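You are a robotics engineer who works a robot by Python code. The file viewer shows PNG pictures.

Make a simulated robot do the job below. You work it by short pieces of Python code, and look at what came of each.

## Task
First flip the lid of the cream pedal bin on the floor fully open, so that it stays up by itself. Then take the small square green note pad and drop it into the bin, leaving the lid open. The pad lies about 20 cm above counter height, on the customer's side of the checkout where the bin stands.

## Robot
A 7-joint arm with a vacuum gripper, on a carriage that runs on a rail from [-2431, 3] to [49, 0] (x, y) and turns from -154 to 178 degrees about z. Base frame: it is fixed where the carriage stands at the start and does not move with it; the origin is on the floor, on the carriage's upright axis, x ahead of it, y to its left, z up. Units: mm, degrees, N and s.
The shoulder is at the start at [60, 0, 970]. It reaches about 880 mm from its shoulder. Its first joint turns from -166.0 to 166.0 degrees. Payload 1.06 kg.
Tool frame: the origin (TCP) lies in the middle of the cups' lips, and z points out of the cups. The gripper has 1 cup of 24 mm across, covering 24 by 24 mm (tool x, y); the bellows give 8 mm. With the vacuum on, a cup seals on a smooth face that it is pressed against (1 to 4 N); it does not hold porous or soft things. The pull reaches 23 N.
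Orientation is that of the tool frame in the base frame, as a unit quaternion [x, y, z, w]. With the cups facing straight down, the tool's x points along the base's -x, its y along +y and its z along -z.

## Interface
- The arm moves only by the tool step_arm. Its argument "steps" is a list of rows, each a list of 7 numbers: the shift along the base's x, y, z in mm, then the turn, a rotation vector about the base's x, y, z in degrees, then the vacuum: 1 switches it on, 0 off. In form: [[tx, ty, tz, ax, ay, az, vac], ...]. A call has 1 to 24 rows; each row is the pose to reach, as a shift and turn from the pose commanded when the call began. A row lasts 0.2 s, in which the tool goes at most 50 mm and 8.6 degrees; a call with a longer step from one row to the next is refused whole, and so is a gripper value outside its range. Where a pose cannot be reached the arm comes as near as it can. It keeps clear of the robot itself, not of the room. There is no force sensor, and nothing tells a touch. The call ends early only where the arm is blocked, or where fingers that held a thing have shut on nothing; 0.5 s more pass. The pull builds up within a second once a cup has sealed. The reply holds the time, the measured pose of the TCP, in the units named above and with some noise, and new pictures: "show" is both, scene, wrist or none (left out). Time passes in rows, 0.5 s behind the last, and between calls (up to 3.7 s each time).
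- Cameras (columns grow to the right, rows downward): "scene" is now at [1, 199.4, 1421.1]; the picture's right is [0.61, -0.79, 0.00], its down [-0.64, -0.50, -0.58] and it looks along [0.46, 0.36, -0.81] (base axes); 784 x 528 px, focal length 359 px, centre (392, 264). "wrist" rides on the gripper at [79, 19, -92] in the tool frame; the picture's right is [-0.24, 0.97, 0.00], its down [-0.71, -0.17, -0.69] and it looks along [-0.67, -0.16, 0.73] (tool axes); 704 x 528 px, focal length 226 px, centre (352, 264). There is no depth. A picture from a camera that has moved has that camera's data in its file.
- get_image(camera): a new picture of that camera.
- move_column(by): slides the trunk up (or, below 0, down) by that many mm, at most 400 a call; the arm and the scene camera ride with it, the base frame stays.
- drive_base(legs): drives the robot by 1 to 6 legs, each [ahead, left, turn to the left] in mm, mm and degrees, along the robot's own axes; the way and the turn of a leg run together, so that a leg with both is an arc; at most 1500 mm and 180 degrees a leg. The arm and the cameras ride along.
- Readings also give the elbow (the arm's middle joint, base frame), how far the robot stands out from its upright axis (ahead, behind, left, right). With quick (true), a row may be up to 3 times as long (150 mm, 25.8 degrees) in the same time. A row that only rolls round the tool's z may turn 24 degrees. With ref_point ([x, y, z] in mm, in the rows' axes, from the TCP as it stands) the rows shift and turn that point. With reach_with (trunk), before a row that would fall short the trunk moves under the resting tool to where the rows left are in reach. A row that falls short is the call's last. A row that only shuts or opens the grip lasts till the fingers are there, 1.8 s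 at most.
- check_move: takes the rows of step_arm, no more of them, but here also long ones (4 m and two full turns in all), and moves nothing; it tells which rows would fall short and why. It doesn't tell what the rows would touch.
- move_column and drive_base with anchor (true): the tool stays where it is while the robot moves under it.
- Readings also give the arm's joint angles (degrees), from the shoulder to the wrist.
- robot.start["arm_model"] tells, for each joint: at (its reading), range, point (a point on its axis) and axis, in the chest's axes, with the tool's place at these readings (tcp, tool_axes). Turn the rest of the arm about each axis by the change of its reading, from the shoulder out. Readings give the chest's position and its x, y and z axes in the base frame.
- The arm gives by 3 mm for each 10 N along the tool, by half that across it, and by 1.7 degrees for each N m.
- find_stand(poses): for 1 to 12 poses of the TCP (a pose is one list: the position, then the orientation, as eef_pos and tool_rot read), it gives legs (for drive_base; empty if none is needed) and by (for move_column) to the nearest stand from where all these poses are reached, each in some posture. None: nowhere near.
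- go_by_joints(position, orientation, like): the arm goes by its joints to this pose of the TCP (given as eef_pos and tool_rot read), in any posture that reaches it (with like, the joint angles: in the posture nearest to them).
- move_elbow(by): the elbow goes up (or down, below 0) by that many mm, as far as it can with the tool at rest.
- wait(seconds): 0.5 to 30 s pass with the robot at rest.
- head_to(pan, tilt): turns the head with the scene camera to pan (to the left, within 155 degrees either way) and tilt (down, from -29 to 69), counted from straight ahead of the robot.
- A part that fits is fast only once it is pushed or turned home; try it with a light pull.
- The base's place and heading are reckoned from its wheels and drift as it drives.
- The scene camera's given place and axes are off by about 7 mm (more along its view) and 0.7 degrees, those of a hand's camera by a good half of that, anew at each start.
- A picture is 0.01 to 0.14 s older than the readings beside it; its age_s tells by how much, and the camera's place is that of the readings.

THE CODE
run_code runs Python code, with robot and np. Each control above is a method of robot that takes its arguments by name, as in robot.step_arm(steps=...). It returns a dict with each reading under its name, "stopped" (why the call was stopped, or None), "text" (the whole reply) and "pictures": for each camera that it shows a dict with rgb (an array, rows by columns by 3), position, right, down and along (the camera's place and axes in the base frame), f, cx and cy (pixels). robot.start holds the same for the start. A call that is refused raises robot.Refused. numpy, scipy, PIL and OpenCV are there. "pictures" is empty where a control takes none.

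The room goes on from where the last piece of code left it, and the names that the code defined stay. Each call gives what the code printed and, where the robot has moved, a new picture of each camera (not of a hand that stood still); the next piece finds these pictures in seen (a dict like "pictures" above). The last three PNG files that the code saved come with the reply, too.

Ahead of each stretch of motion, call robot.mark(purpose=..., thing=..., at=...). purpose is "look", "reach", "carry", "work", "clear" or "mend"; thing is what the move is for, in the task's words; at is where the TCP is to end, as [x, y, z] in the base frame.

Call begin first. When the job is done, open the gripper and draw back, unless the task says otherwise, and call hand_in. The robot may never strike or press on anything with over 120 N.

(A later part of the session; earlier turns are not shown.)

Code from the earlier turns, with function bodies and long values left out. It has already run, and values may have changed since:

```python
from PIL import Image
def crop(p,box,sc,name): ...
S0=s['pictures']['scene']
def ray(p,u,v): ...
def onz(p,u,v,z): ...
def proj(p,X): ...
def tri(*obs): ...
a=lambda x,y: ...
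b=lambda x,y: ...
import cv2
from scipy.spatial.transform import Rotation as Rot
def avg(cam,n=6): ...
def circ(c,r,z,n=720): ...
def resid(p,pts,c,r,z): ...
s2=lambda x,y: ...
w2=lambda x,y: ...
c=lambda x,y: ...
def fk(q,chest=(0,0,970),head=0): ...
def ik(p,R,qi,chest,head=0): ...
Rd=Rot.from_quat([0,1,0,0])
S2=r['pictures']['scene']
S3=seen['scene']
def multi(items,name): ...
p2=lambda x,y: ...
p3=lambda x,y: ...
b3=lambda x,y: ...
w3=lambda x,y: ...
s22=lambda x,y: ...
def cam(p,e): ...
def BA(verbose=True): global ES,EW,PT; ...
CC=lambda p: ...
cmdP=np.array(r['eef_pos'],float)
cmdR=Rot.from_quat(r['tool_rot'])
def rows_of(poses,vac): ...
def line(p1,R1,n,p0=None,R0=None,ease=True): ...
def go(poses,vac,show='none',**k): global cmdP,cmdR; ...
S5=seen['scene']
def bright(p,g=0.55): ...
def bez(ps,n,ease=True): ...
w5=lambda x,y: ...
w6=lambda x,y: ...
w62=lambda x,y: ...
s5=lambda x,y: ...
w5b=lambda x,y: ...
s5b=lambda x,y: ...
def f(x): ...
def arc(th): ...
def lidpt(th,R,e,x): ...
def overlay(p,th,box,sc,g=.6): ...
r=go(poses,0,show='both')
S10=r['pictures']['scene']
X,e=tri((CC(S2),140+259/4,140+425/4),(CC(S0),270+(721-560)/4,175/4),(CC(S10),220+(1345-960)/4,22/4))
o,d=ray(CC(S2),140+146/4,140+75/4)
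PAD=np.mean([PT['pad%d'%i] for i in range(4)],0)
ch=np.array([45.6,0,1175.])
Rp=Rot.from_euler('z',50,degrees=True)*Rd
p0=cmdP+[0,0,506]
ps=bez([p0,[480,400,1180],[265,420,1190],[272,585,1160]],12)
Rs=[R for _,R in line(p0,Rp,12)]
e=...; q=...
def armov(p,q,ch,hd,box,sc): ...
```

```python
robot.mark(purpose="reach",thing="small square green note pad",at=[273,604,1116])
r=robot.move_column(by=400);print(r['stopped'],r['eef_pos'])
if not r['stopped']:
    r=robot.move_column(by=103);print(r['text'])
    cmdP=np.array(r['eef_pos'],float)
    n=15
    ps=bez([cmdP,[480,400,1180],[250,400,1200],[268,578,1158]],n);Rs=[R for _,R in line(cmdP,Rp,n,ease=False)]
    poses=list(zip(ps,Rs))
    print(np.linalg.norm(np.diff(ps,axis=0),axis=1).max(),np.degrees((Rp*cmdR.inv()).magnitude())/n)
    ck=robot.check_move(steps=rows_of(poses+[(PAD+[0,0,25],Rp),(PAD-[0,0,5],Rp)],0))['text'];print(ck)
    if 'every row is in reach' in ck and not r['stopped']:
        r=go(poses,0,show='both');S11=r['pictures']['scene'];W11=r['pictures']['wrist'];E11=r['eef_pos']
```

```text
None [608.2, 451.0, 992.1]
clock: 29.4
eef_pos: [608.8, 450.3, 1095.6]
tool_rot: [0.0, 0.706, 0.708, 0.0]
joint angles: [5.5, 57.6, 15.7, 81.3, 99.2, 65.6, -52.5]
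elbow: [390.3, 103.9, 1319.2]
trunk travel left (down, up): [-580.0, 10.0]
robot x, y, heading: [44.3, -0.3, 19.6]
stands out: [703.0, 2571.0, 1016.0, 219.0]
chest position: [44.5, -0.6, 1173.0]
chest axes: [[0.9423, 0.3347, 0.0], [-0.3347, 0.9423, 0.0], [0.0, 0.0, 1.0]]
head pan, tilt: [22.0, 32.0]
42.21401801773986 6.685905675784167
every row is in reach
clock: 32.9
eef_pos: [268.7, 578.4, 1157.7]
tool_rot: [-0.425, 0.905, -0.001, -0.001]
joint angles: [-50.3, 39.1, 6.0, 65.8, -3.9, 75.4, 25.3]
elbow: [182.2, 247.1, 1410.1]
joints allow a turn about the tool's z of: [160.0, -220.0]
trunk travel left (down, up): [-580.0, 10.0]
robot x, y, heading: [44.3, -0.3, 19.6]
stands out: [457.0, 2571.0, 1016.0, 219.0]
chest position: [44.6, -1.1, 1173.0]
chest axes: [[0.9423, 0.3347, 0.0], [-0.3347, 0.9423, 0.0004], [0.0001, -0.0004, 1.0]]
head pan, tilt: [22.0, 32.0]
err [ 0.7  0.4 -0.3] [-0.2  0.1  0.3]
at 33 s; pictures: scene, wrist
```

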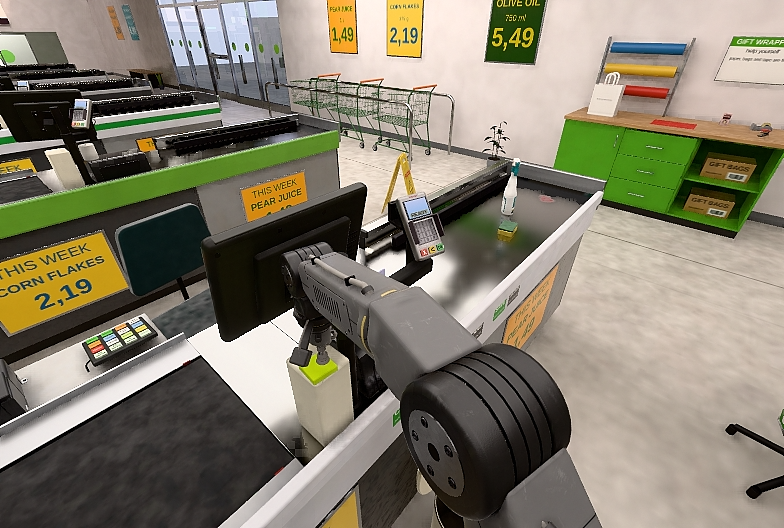

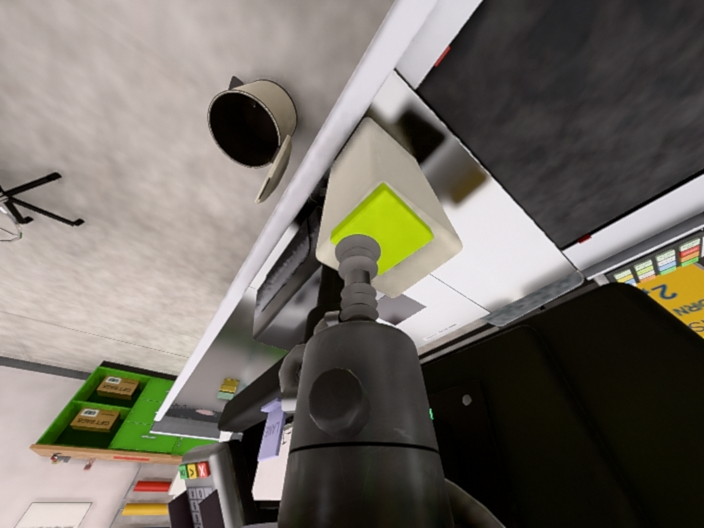

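```python
multi([(W11,(320,170,450,290),7),(S11,(290,340,350,395),12)],'a.png')
for n in ('pad0','pad1','pad2','pad3'): print(((proj(CC(W11),PT[n])-[320,170])*7).round(),((proj(CC(S11),PT[n])-[290,340])*12+[910,0]).round())
```

```text
[784. 475.] [1012.  308.]
[407. 748.] [1292.  132.]
[ 56. 504.] [1481.  320.]
[440. 154.] [1194.  504.]
at 33 s; pictures: a.png
```

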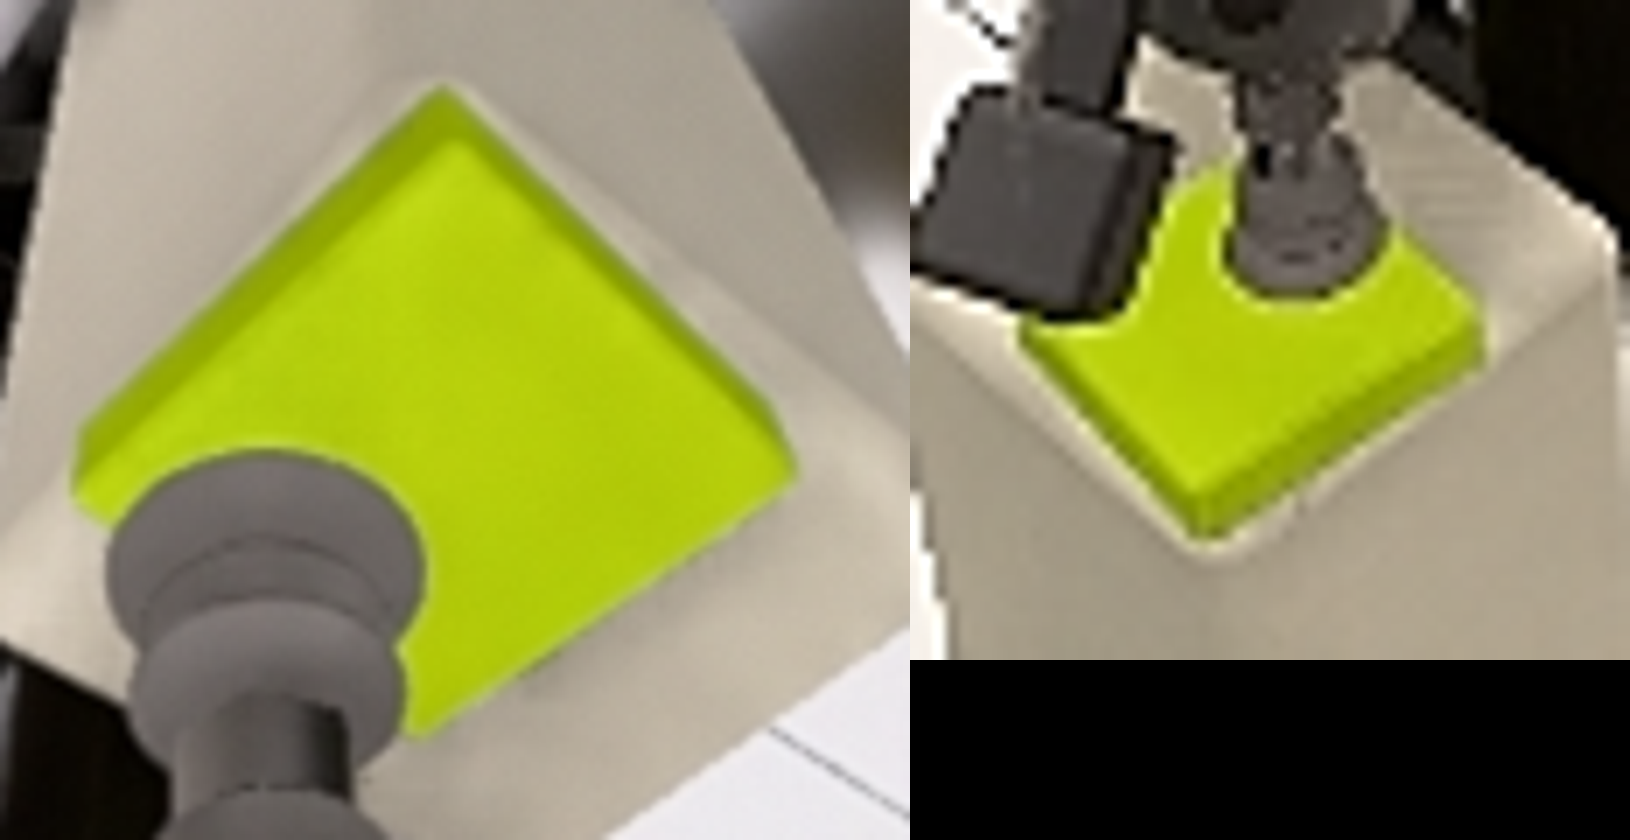

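```python
w11=lambda x,y:(CC(W11),320+x/7,170+y/7); s10=lambda x,y:(CC(S10),225+(x-800)/8,50+y/8)
print(tri(w11(801,473),s10(922,156)),tri(w11(68,494),s10(1437,158)),tri(w11(456,135),s10(1090,189)))
ps=[[269.5,586,1153],[271,596,1145],[272,602,1136],[272,604,1128],[272,604,1122],[272,604,1117.5],[272,604,1114.5],[272,604,1113.3]]
r=go([(np.array(p,float),Rp) for p in ps],[0,0,0,0,1,1,1,1],show='wrist');W12=r['pictures']['wrist']
multi([(W11,(280,170,450,350),4),(W12,(280,170,450,350),4)],'a.png')
```

```text
(array([ 249.6,  634.2, 1118.9]), [0.6, 0.6]) (array([ 297.1,  575.1, 1119.1]), [0.6, 0.6]) (array([ 244. ,  581.1, 1118.2]), [0.7, 0.7])
clock: 34.5
eef_pos: [271.7, 605.6, 1118.8]
tool_rot: [-0.425, 0.905, 0.001, -0.001]
joint angles: [-51.2, 46.6, 5.8, 59.4, -4.3, 74.3, 25.7]
elbow: [187.2, 272.4, 1374.6]
joints allow a turn about the tool's z of: [160.0, -220.0]
trunk travel left (down, up): [-580.0, 10.0]
robot x, y, heading: [44.3, -0.3, 19.6]
stands out: [469.0, 2571.0, 1016.0, 219.0]
chest position: [44.9, -0.6, 1173.1]
chest axes: [[0.9423, 0.3347, 0.0004], [-0.3347, 0.9423, 0.0005], [-0.0002, -0.0006, 1.0]]
head pan, tilt: [22.0, 32.0]
err [-0.3  1.6  5.5] [0.1 0.2 0.3]
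at 35 s; pictures: scene, wrist, a.png
```

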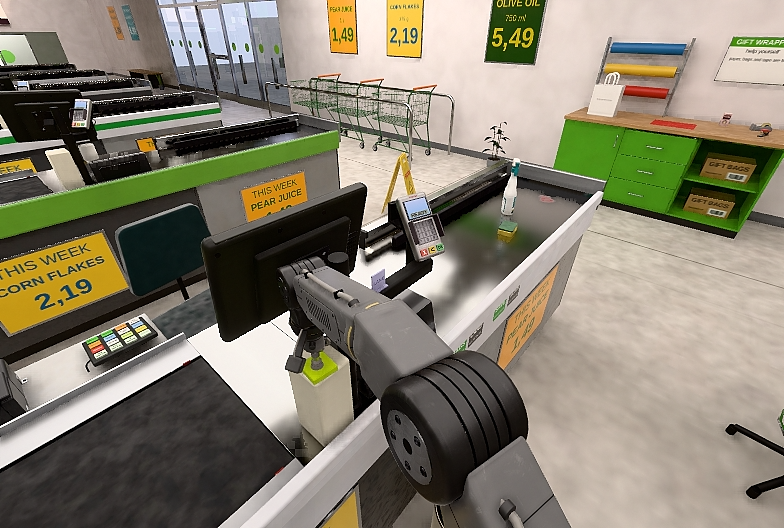

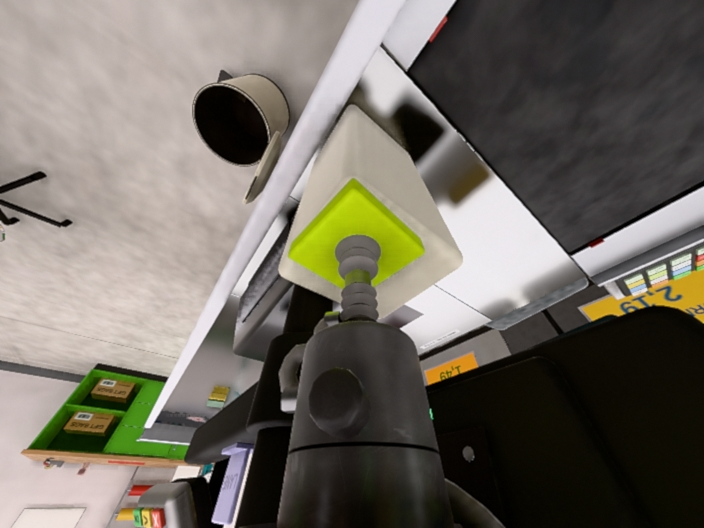

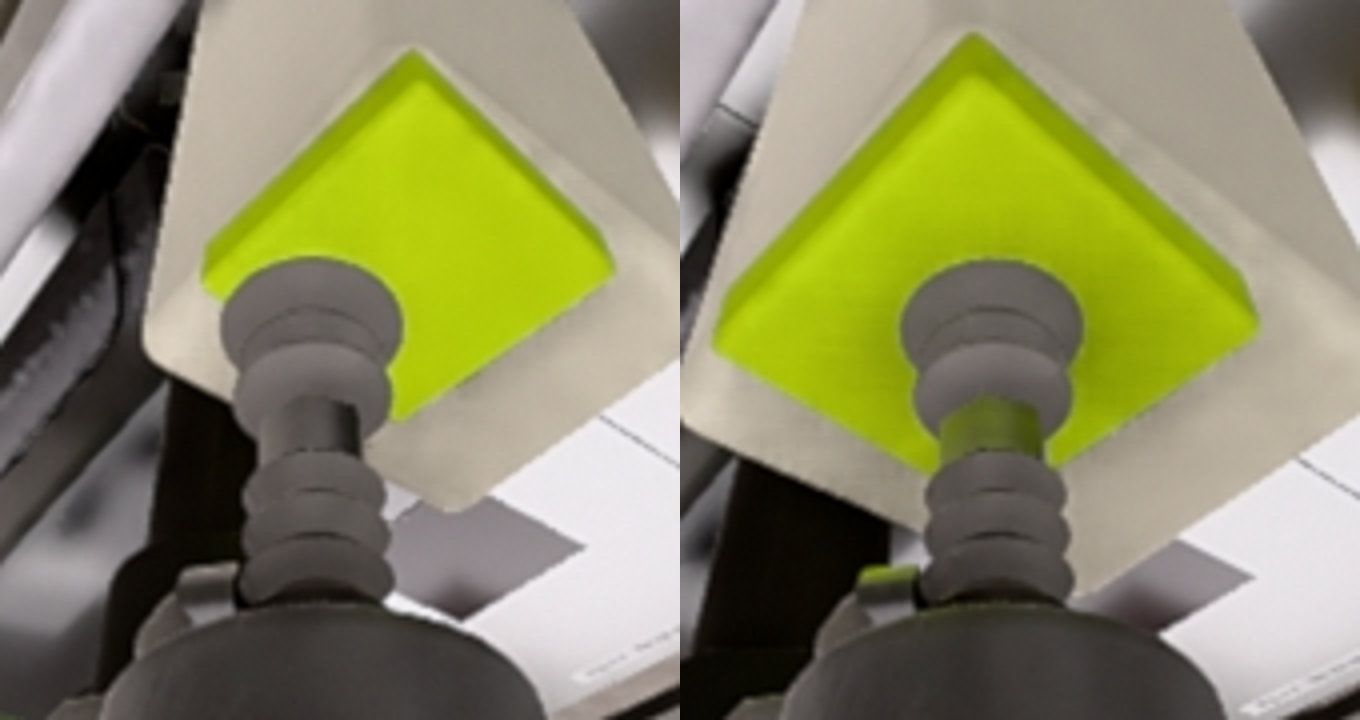

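```python
robot.mark(purpose="carry",thing="small square green note pad",at=[608,345,330])
ps=[[272,604,1115.5],[272,604,1119],[272,604,1125],[271.5,602,1134],[271,597,1143],[270.5,591,1148]]
r=go([(np.array(p,float),Rp) for p in ps],1,show='wrist');W13=r['pictures']['wrist']
multi([(W12,(260,90,480,350),3.5),(W13,(260,90,480,350),3.5)],'a.png')
Rb=Rot.from_euler('z',30,degrees=True)*Rd
n=22
ps=bez([cmdP,[255,400,1175],[400,330,1150],[608,340,980],[608,345,730]],n);Rs=[R for _,R in line(cmdP,Rb,n)]
poses=list(zip(ps,Rs));print(np.linalg.norm(np.diff(ps,axis=0),axis=1).max())
q=np.array(r['joint angles']);ch=np.array(r['chest position'])
for p,R in poses:
    q,e=ik(p,R.as_matrix(),q,ch,19.6);pts=fk(q,ch,19.6)[2];print(p.round(),q.round(),round(e,1),pts[3].round())
print(robot.check_move(steps=rows_of(poses,1))['text'])
```

```text
clock: 36.2
eef_pos: [270.0, 590.7, 1147.3]
tool_rot: [-0.424, 0.906, -0.001, -0.002]
joint angles: [-50.6, 42.1, 6.0, 62.0, -4.0, 76.2, 25.3]
elbow: [184.0, 255.3, 1396.2]
joints allow a turn about the tool's z of: [160.0, -210.0]
trunk travel left (down, up): [-580.0, 10.0]
robot x, y, heading: [44.3, -0.3, 19.6]
stands out: [464.0, 2571.0, 1016.0, 219.0]
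chest position: [46.0, 0.5, 1173.2]
chest axes: [[0.9423, 0.3347, -0.0001], [-0.3347, 0.9423, 0.0], [0.0001, 0.0001, 1.0]]
head pan, tilt: [22.0, 32.0]
err [-0.5 -0.3 -0.7] [-0.2  0.2  0.2]
46.648823466148926
[ 270.  577. 1150.] [-50.  39.   6.  67.  -4.  74.  26.] 0.0 [ 181.  244. 1408.]
[ 270.  558. 1152.] [-49.  35.   6.  73.  -4.  72.  26.] 0.0 [ 178.  229. 1423.]
[ 271.  536. 1154.] [-48.  31.   6.  79.  -3.  70.  25.] 0.0 [ 175.  211. 1437.]
[ 276.  512. 1156.] [-47.  27.   5.  85.  -3.  68.  25.] 0.0 [ 173.  192. 1450.]
[ 283.  487. 1156.] [-46.  24.   5.  90.  -2.  66.  24.] 0.0 [ 170.  174. 1461.]
[ 295.  462. 1154.] [-44.  21.   4.  95.  -2.  64.  22.] 0.0 [ 169.  158. 1470.]
[ 312.  438. 1149.] [-41.  19.   3.  99.  -1.  62.  19.] 0.0 [ 170.  145. 1475.]
[ 334.  416. 1141.] [-39.  18.   2. 102.  -1.  61.  17.] 0.0 [ 174.  138. 1477.]
[ 359.  397. 1128.] [-36.  18.   0. 103.  -0.  58.  13.] 0.0 [ 182.  136. 1476.]
[ 389.  380. 1110.] [-33.  20.  -1. 103.   0.  56.  10.] 0.0 [ 195.  139. 1471.]
[ 421.  367. 1087.] [-29.  24.  -2. 102.   1.  54.   7.] 0.0 [ 214.  147. 1461.]
[ 453.  357. 1060.] [-26.  29.  -3. 100.   2.  51.   4.] 0.0 [ 237.  157. 1446.]
[ 485.  350. 1028.] [-23.  35.  -3.  96.   2.  49.   2.] 0.0 [ 264.  168. 1425.]
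[515. 346. 992.] [-21.  41.  -3.  92.   3.  47.  -0.] 0.0 [ 290.  179. 1399.]
[542. 344. 954.] [-19.  48.  -3.  86.   3.  46.  -1.] 0.0 [ 315.  187. 1368.]
[564. 343. 915.] [-17.  55.  -3.  81.   4.  45.  -2.] 0.0 [ 337.  195. 1334.]
[581. 342. 876.] [-16.  62.  -3.  75.   4.  44.  -2.] 0.0 [ 354.  200. 1299.]
[593. 343. 838.] [-16.  68.  -3.  69.   4.  44.  -1.] 0.0 [ 366.  204. 1263.]
[601. 343. 804.] [-15.  74.  -3.  63.   4.  43.  -1.] 0.0 [ 374.  206. 1230.]
[606. 344. 774.] [-15.  79.  -3.  57.   5.  43.  -0.] 0.0 [ 378.  207. 1199.]
[608. 345. 749.] [-15.  84.  -3.  53.   5.  44.   0.] 0.0 [ 379.  207. 1173.]
[608. 345. 730.] [-15.  87.  -3.  49.   5.  44.   1.] 0.0 [ 379.  206. 1153.]
every row is in reach
at 36 s; pictures: scene, wrist, a.png
```

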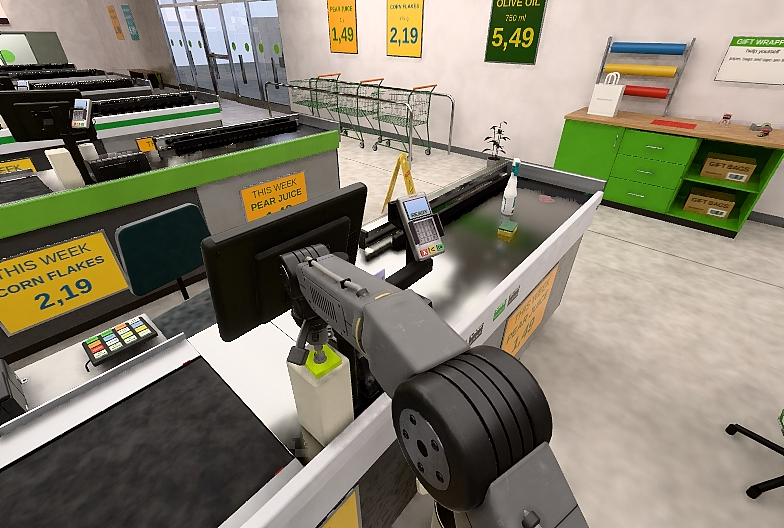

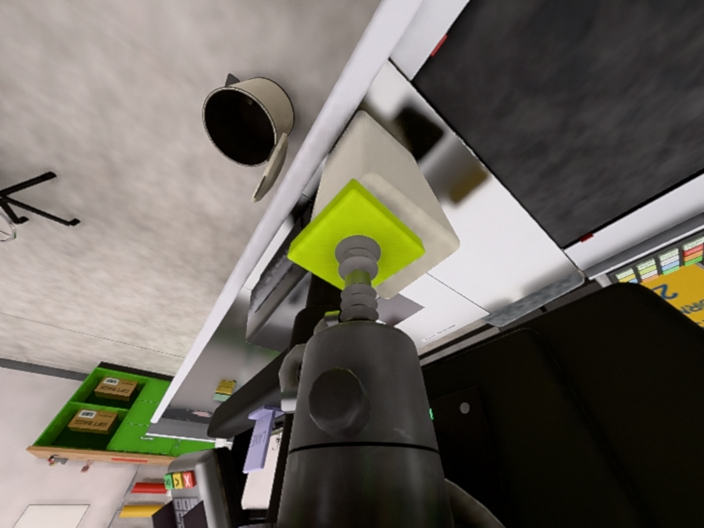

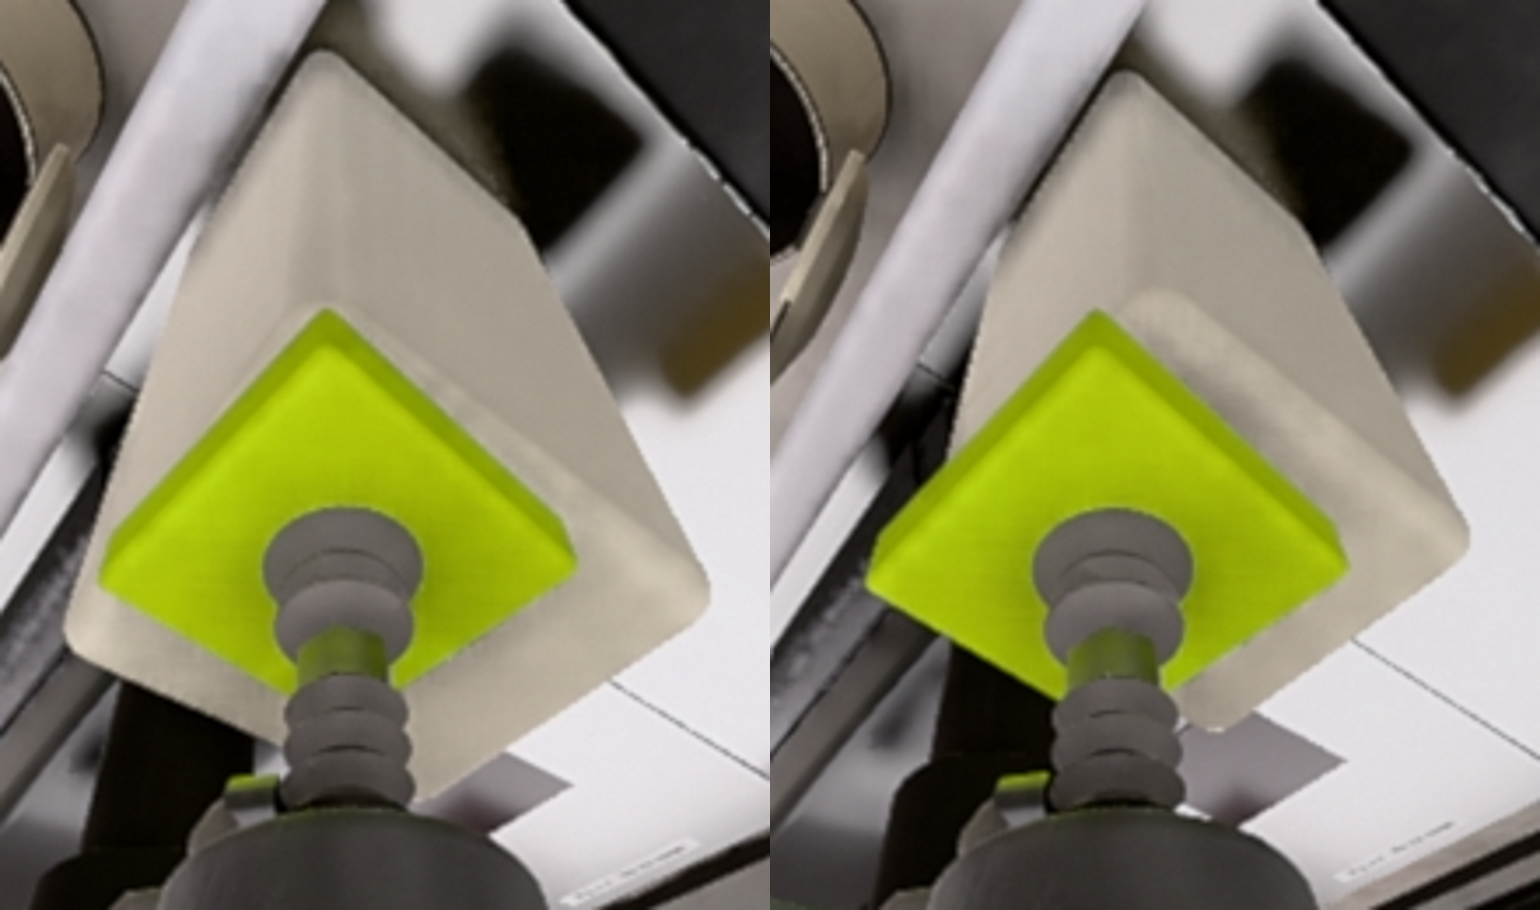

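```python
def green(p):
    x=p['rgb'][170:300,280:435].astype(int);return int(((x[...,1]>x[...,2]+45)&(x[...,1]>x[...,0])).sum())
r=go(poses,1,show='wrist');W14=r['pictures']['wrist'];print(green(W13),green(W14))
Image.fromarray(overlay(W14,92.5,(150,0,600,350),3)).save('a.png')
if not r['stopped'] and green(W14)>0.7*green(W13):
    r=robot.move_column(by=-400);print(r['text']);cmdP=np.array(r['eef_pos'],float)
```

```text
clock: 40.9
eef_pos: [610.0, 344.6, 728.8]
tool_rot: [-0.261, 0.965, 0.001, 0.0]
joint angles: [-14.8, 88.0, -4.0, 47.2, 5.6, 44.9, 0.0]
elbow: [379.7, 205.5, 1149.2]
joints allow a turn about the tool's z of: [190.0, -190.0]
trunk travel left (down, up): [-580.0, 10.0]
robot x, y, heading: [44.3, -0.3, 19.6]
stands out: [700.0, 2571.0, 1016.0, 219.0]
chest position: [46.0, 0.5, 1173.1]
chest axes: [[0.9423, 0.3347, 0.0], [-0.3347, 0.9423, 0.0], [0.0, 0.0, 1.0]]
head pan, tilt: [22.0, 32.0]
err [ 2.  -0.4 -1.2] [0.1 0.  0.3]
7531 7435
clock: 46.6
eef_pos: [609.9, 345.2, 330.9]
tool_rot: [-0.261, 0.965, 0.001, 0.0]
joint angles: [-15.0, 87.8, -4.6, 47.5, 6.4, 44.8, -0.4]
elbow: [375.9, 207.8, 747.7]
trunk travel left (down, up): [-180.0, 410.0]
robot x, y, heading: [44.3, -0.3, 19.6]
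stands out: [699.0, 2571.0, 1016.0, 219.0]
chest position: [45.4, -0.0, 775.3]
chest axes: [[0.9423, 0.3347, 0.0001], [-0.3347, 0.9423, 0.0], [0.0, 0.0, 1.0]]
head pan, tilt: [22.0, 32.0]
at 47 s; pictures: scene, wrist, a.png
```

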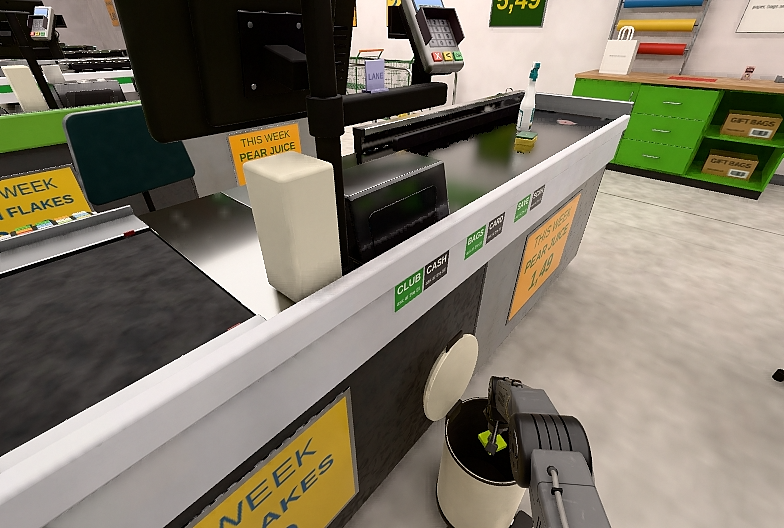

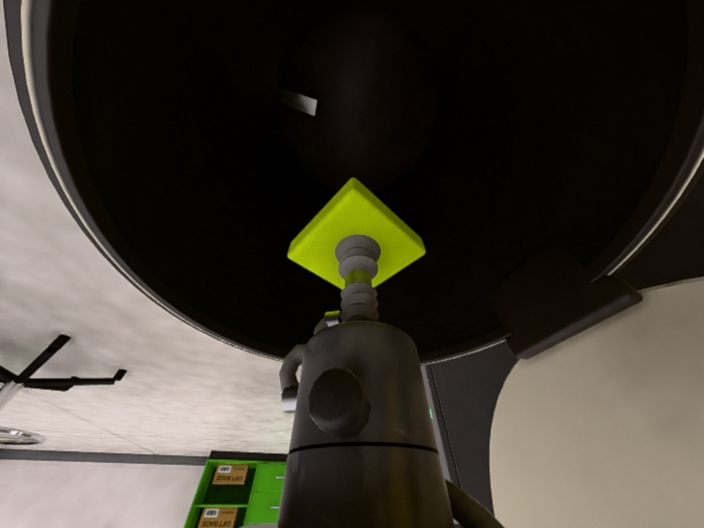

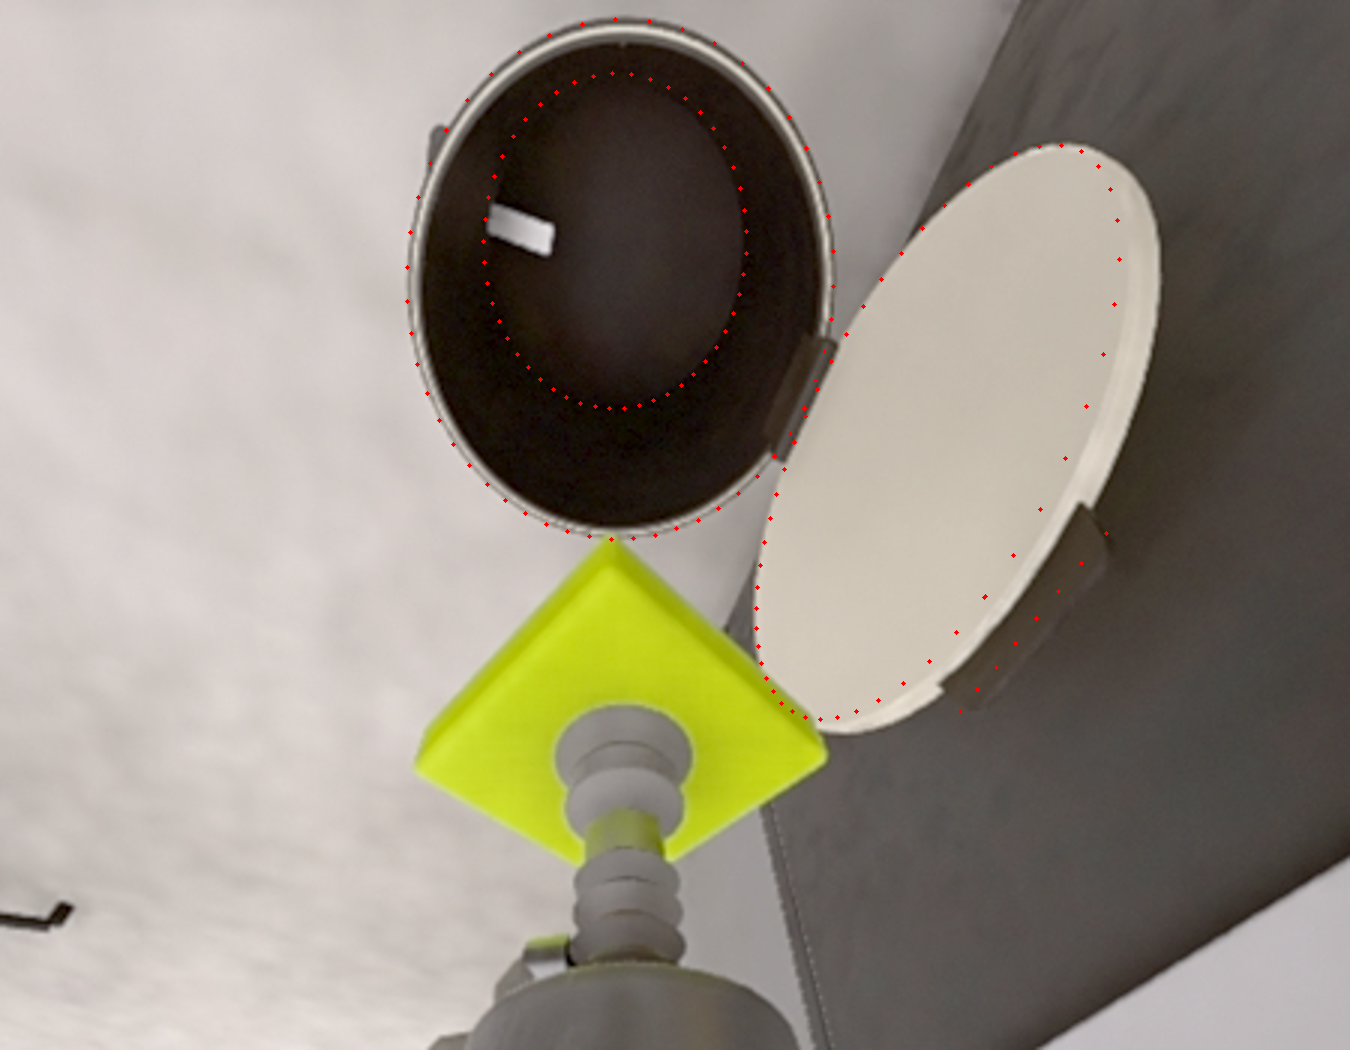

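```python
robot.mark(purpose="clear",thing="small square green note pad",at=[575,265,660])
r=go([(cmdP,cmdR)],0,show='wrist');W15=r['pictures']['wrist'];print(green(W15))
crop(bright(W15),(150,0,600,350),2,'a.png')
if green(W15)<1000:
    r=go([(p,cmdR) for p in bez([cmdP,[608,335,520],[575,265,660]],11)],0)
```

```text
clock: 47.4
eef_pos: [609.9, 345.3, 330.5]
tool_rot: [-0.261, 0.965, 0.001, 0.0]
joint angles: [-15.0, 87.9, -4.5, 47.4, 6.4, 44.8, -0.4]
elbow: [378.8, 205.8, 748.4]
joints allow a turn about the tool's z of: [190.0, -190.0]
trunk travel left (down, up): [-180.0, 410.0]
robot x, y, heading: [44.3, -0.3, 19.6]
stands out: [699.0, 2571.0, 1016.0, 219.0]
chest position: [45.4, 0.1, 775.3]
chest axes: [[0.9423, 0.3347, 0.0], [-0.3347, 0.9423, 0.0], [0.0, 0.0, 1.0]]
head pan, tilt: [22.0, 32.0]
err [ 0.   0.1 -0.4] [0.1 0.  0.3]
0
clock: 50.1
eef_pos: [574.0, 266.7, 662.1]
tool_rot: [-0.261, 0.965, 0.001, 0.0]
joint angles: [-11.9, 35.7, -5.6, 88.2, 3.9, 56.3, -5.5]
elbow: [294.2, 131.8, 1022.0]
joints allow a turn about the tool's z of: [210.0, -210.0]
trunk travel left (down, up): [-180.0, 410.0]
robot x, y, heading: [44.4, -0.3, 19.6]
stands out: [634.0, 2571.0, 1016.0, 219.0]
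chest position: [45.5, 0.1, 775.3]
chest axes: [[0.9423, 0.3347, 0.0], [-0.3347, 0.9423, 0.0], [0.0, 0.0, 1.0]]
head pan, tilt: [22.0, 32.0]
err [-1.   1.7  2.1] [0.1 0.  0.3]
at 50 s; pictures: scene, wrist, a.png
```

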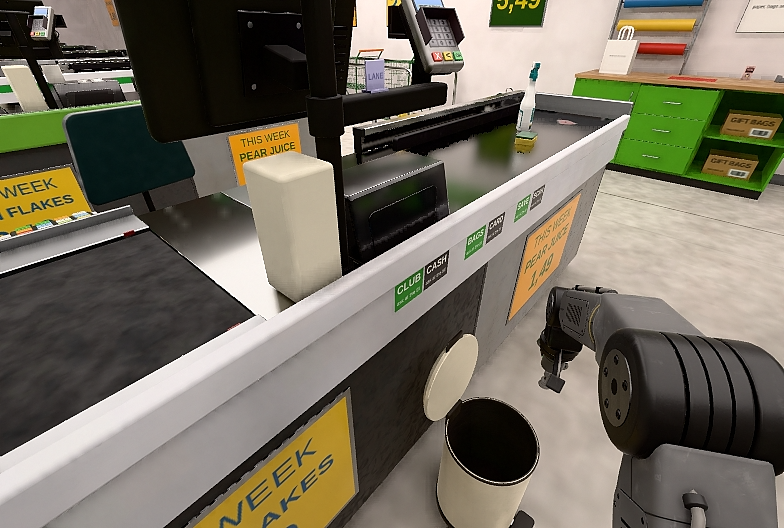

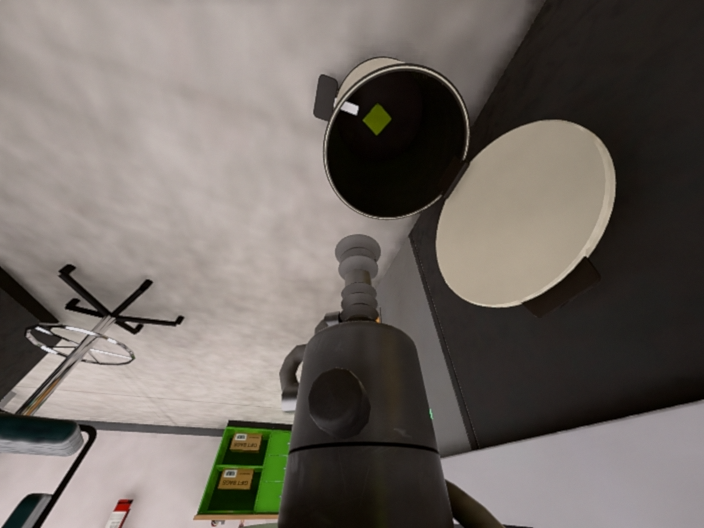

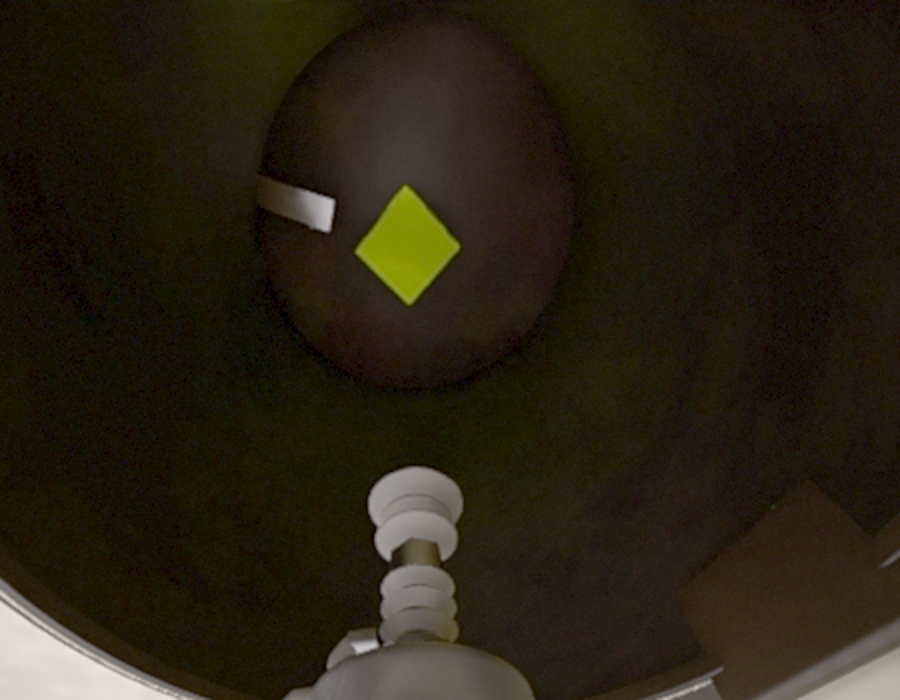

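Request:
hand_in()

```text
Handed in.
```

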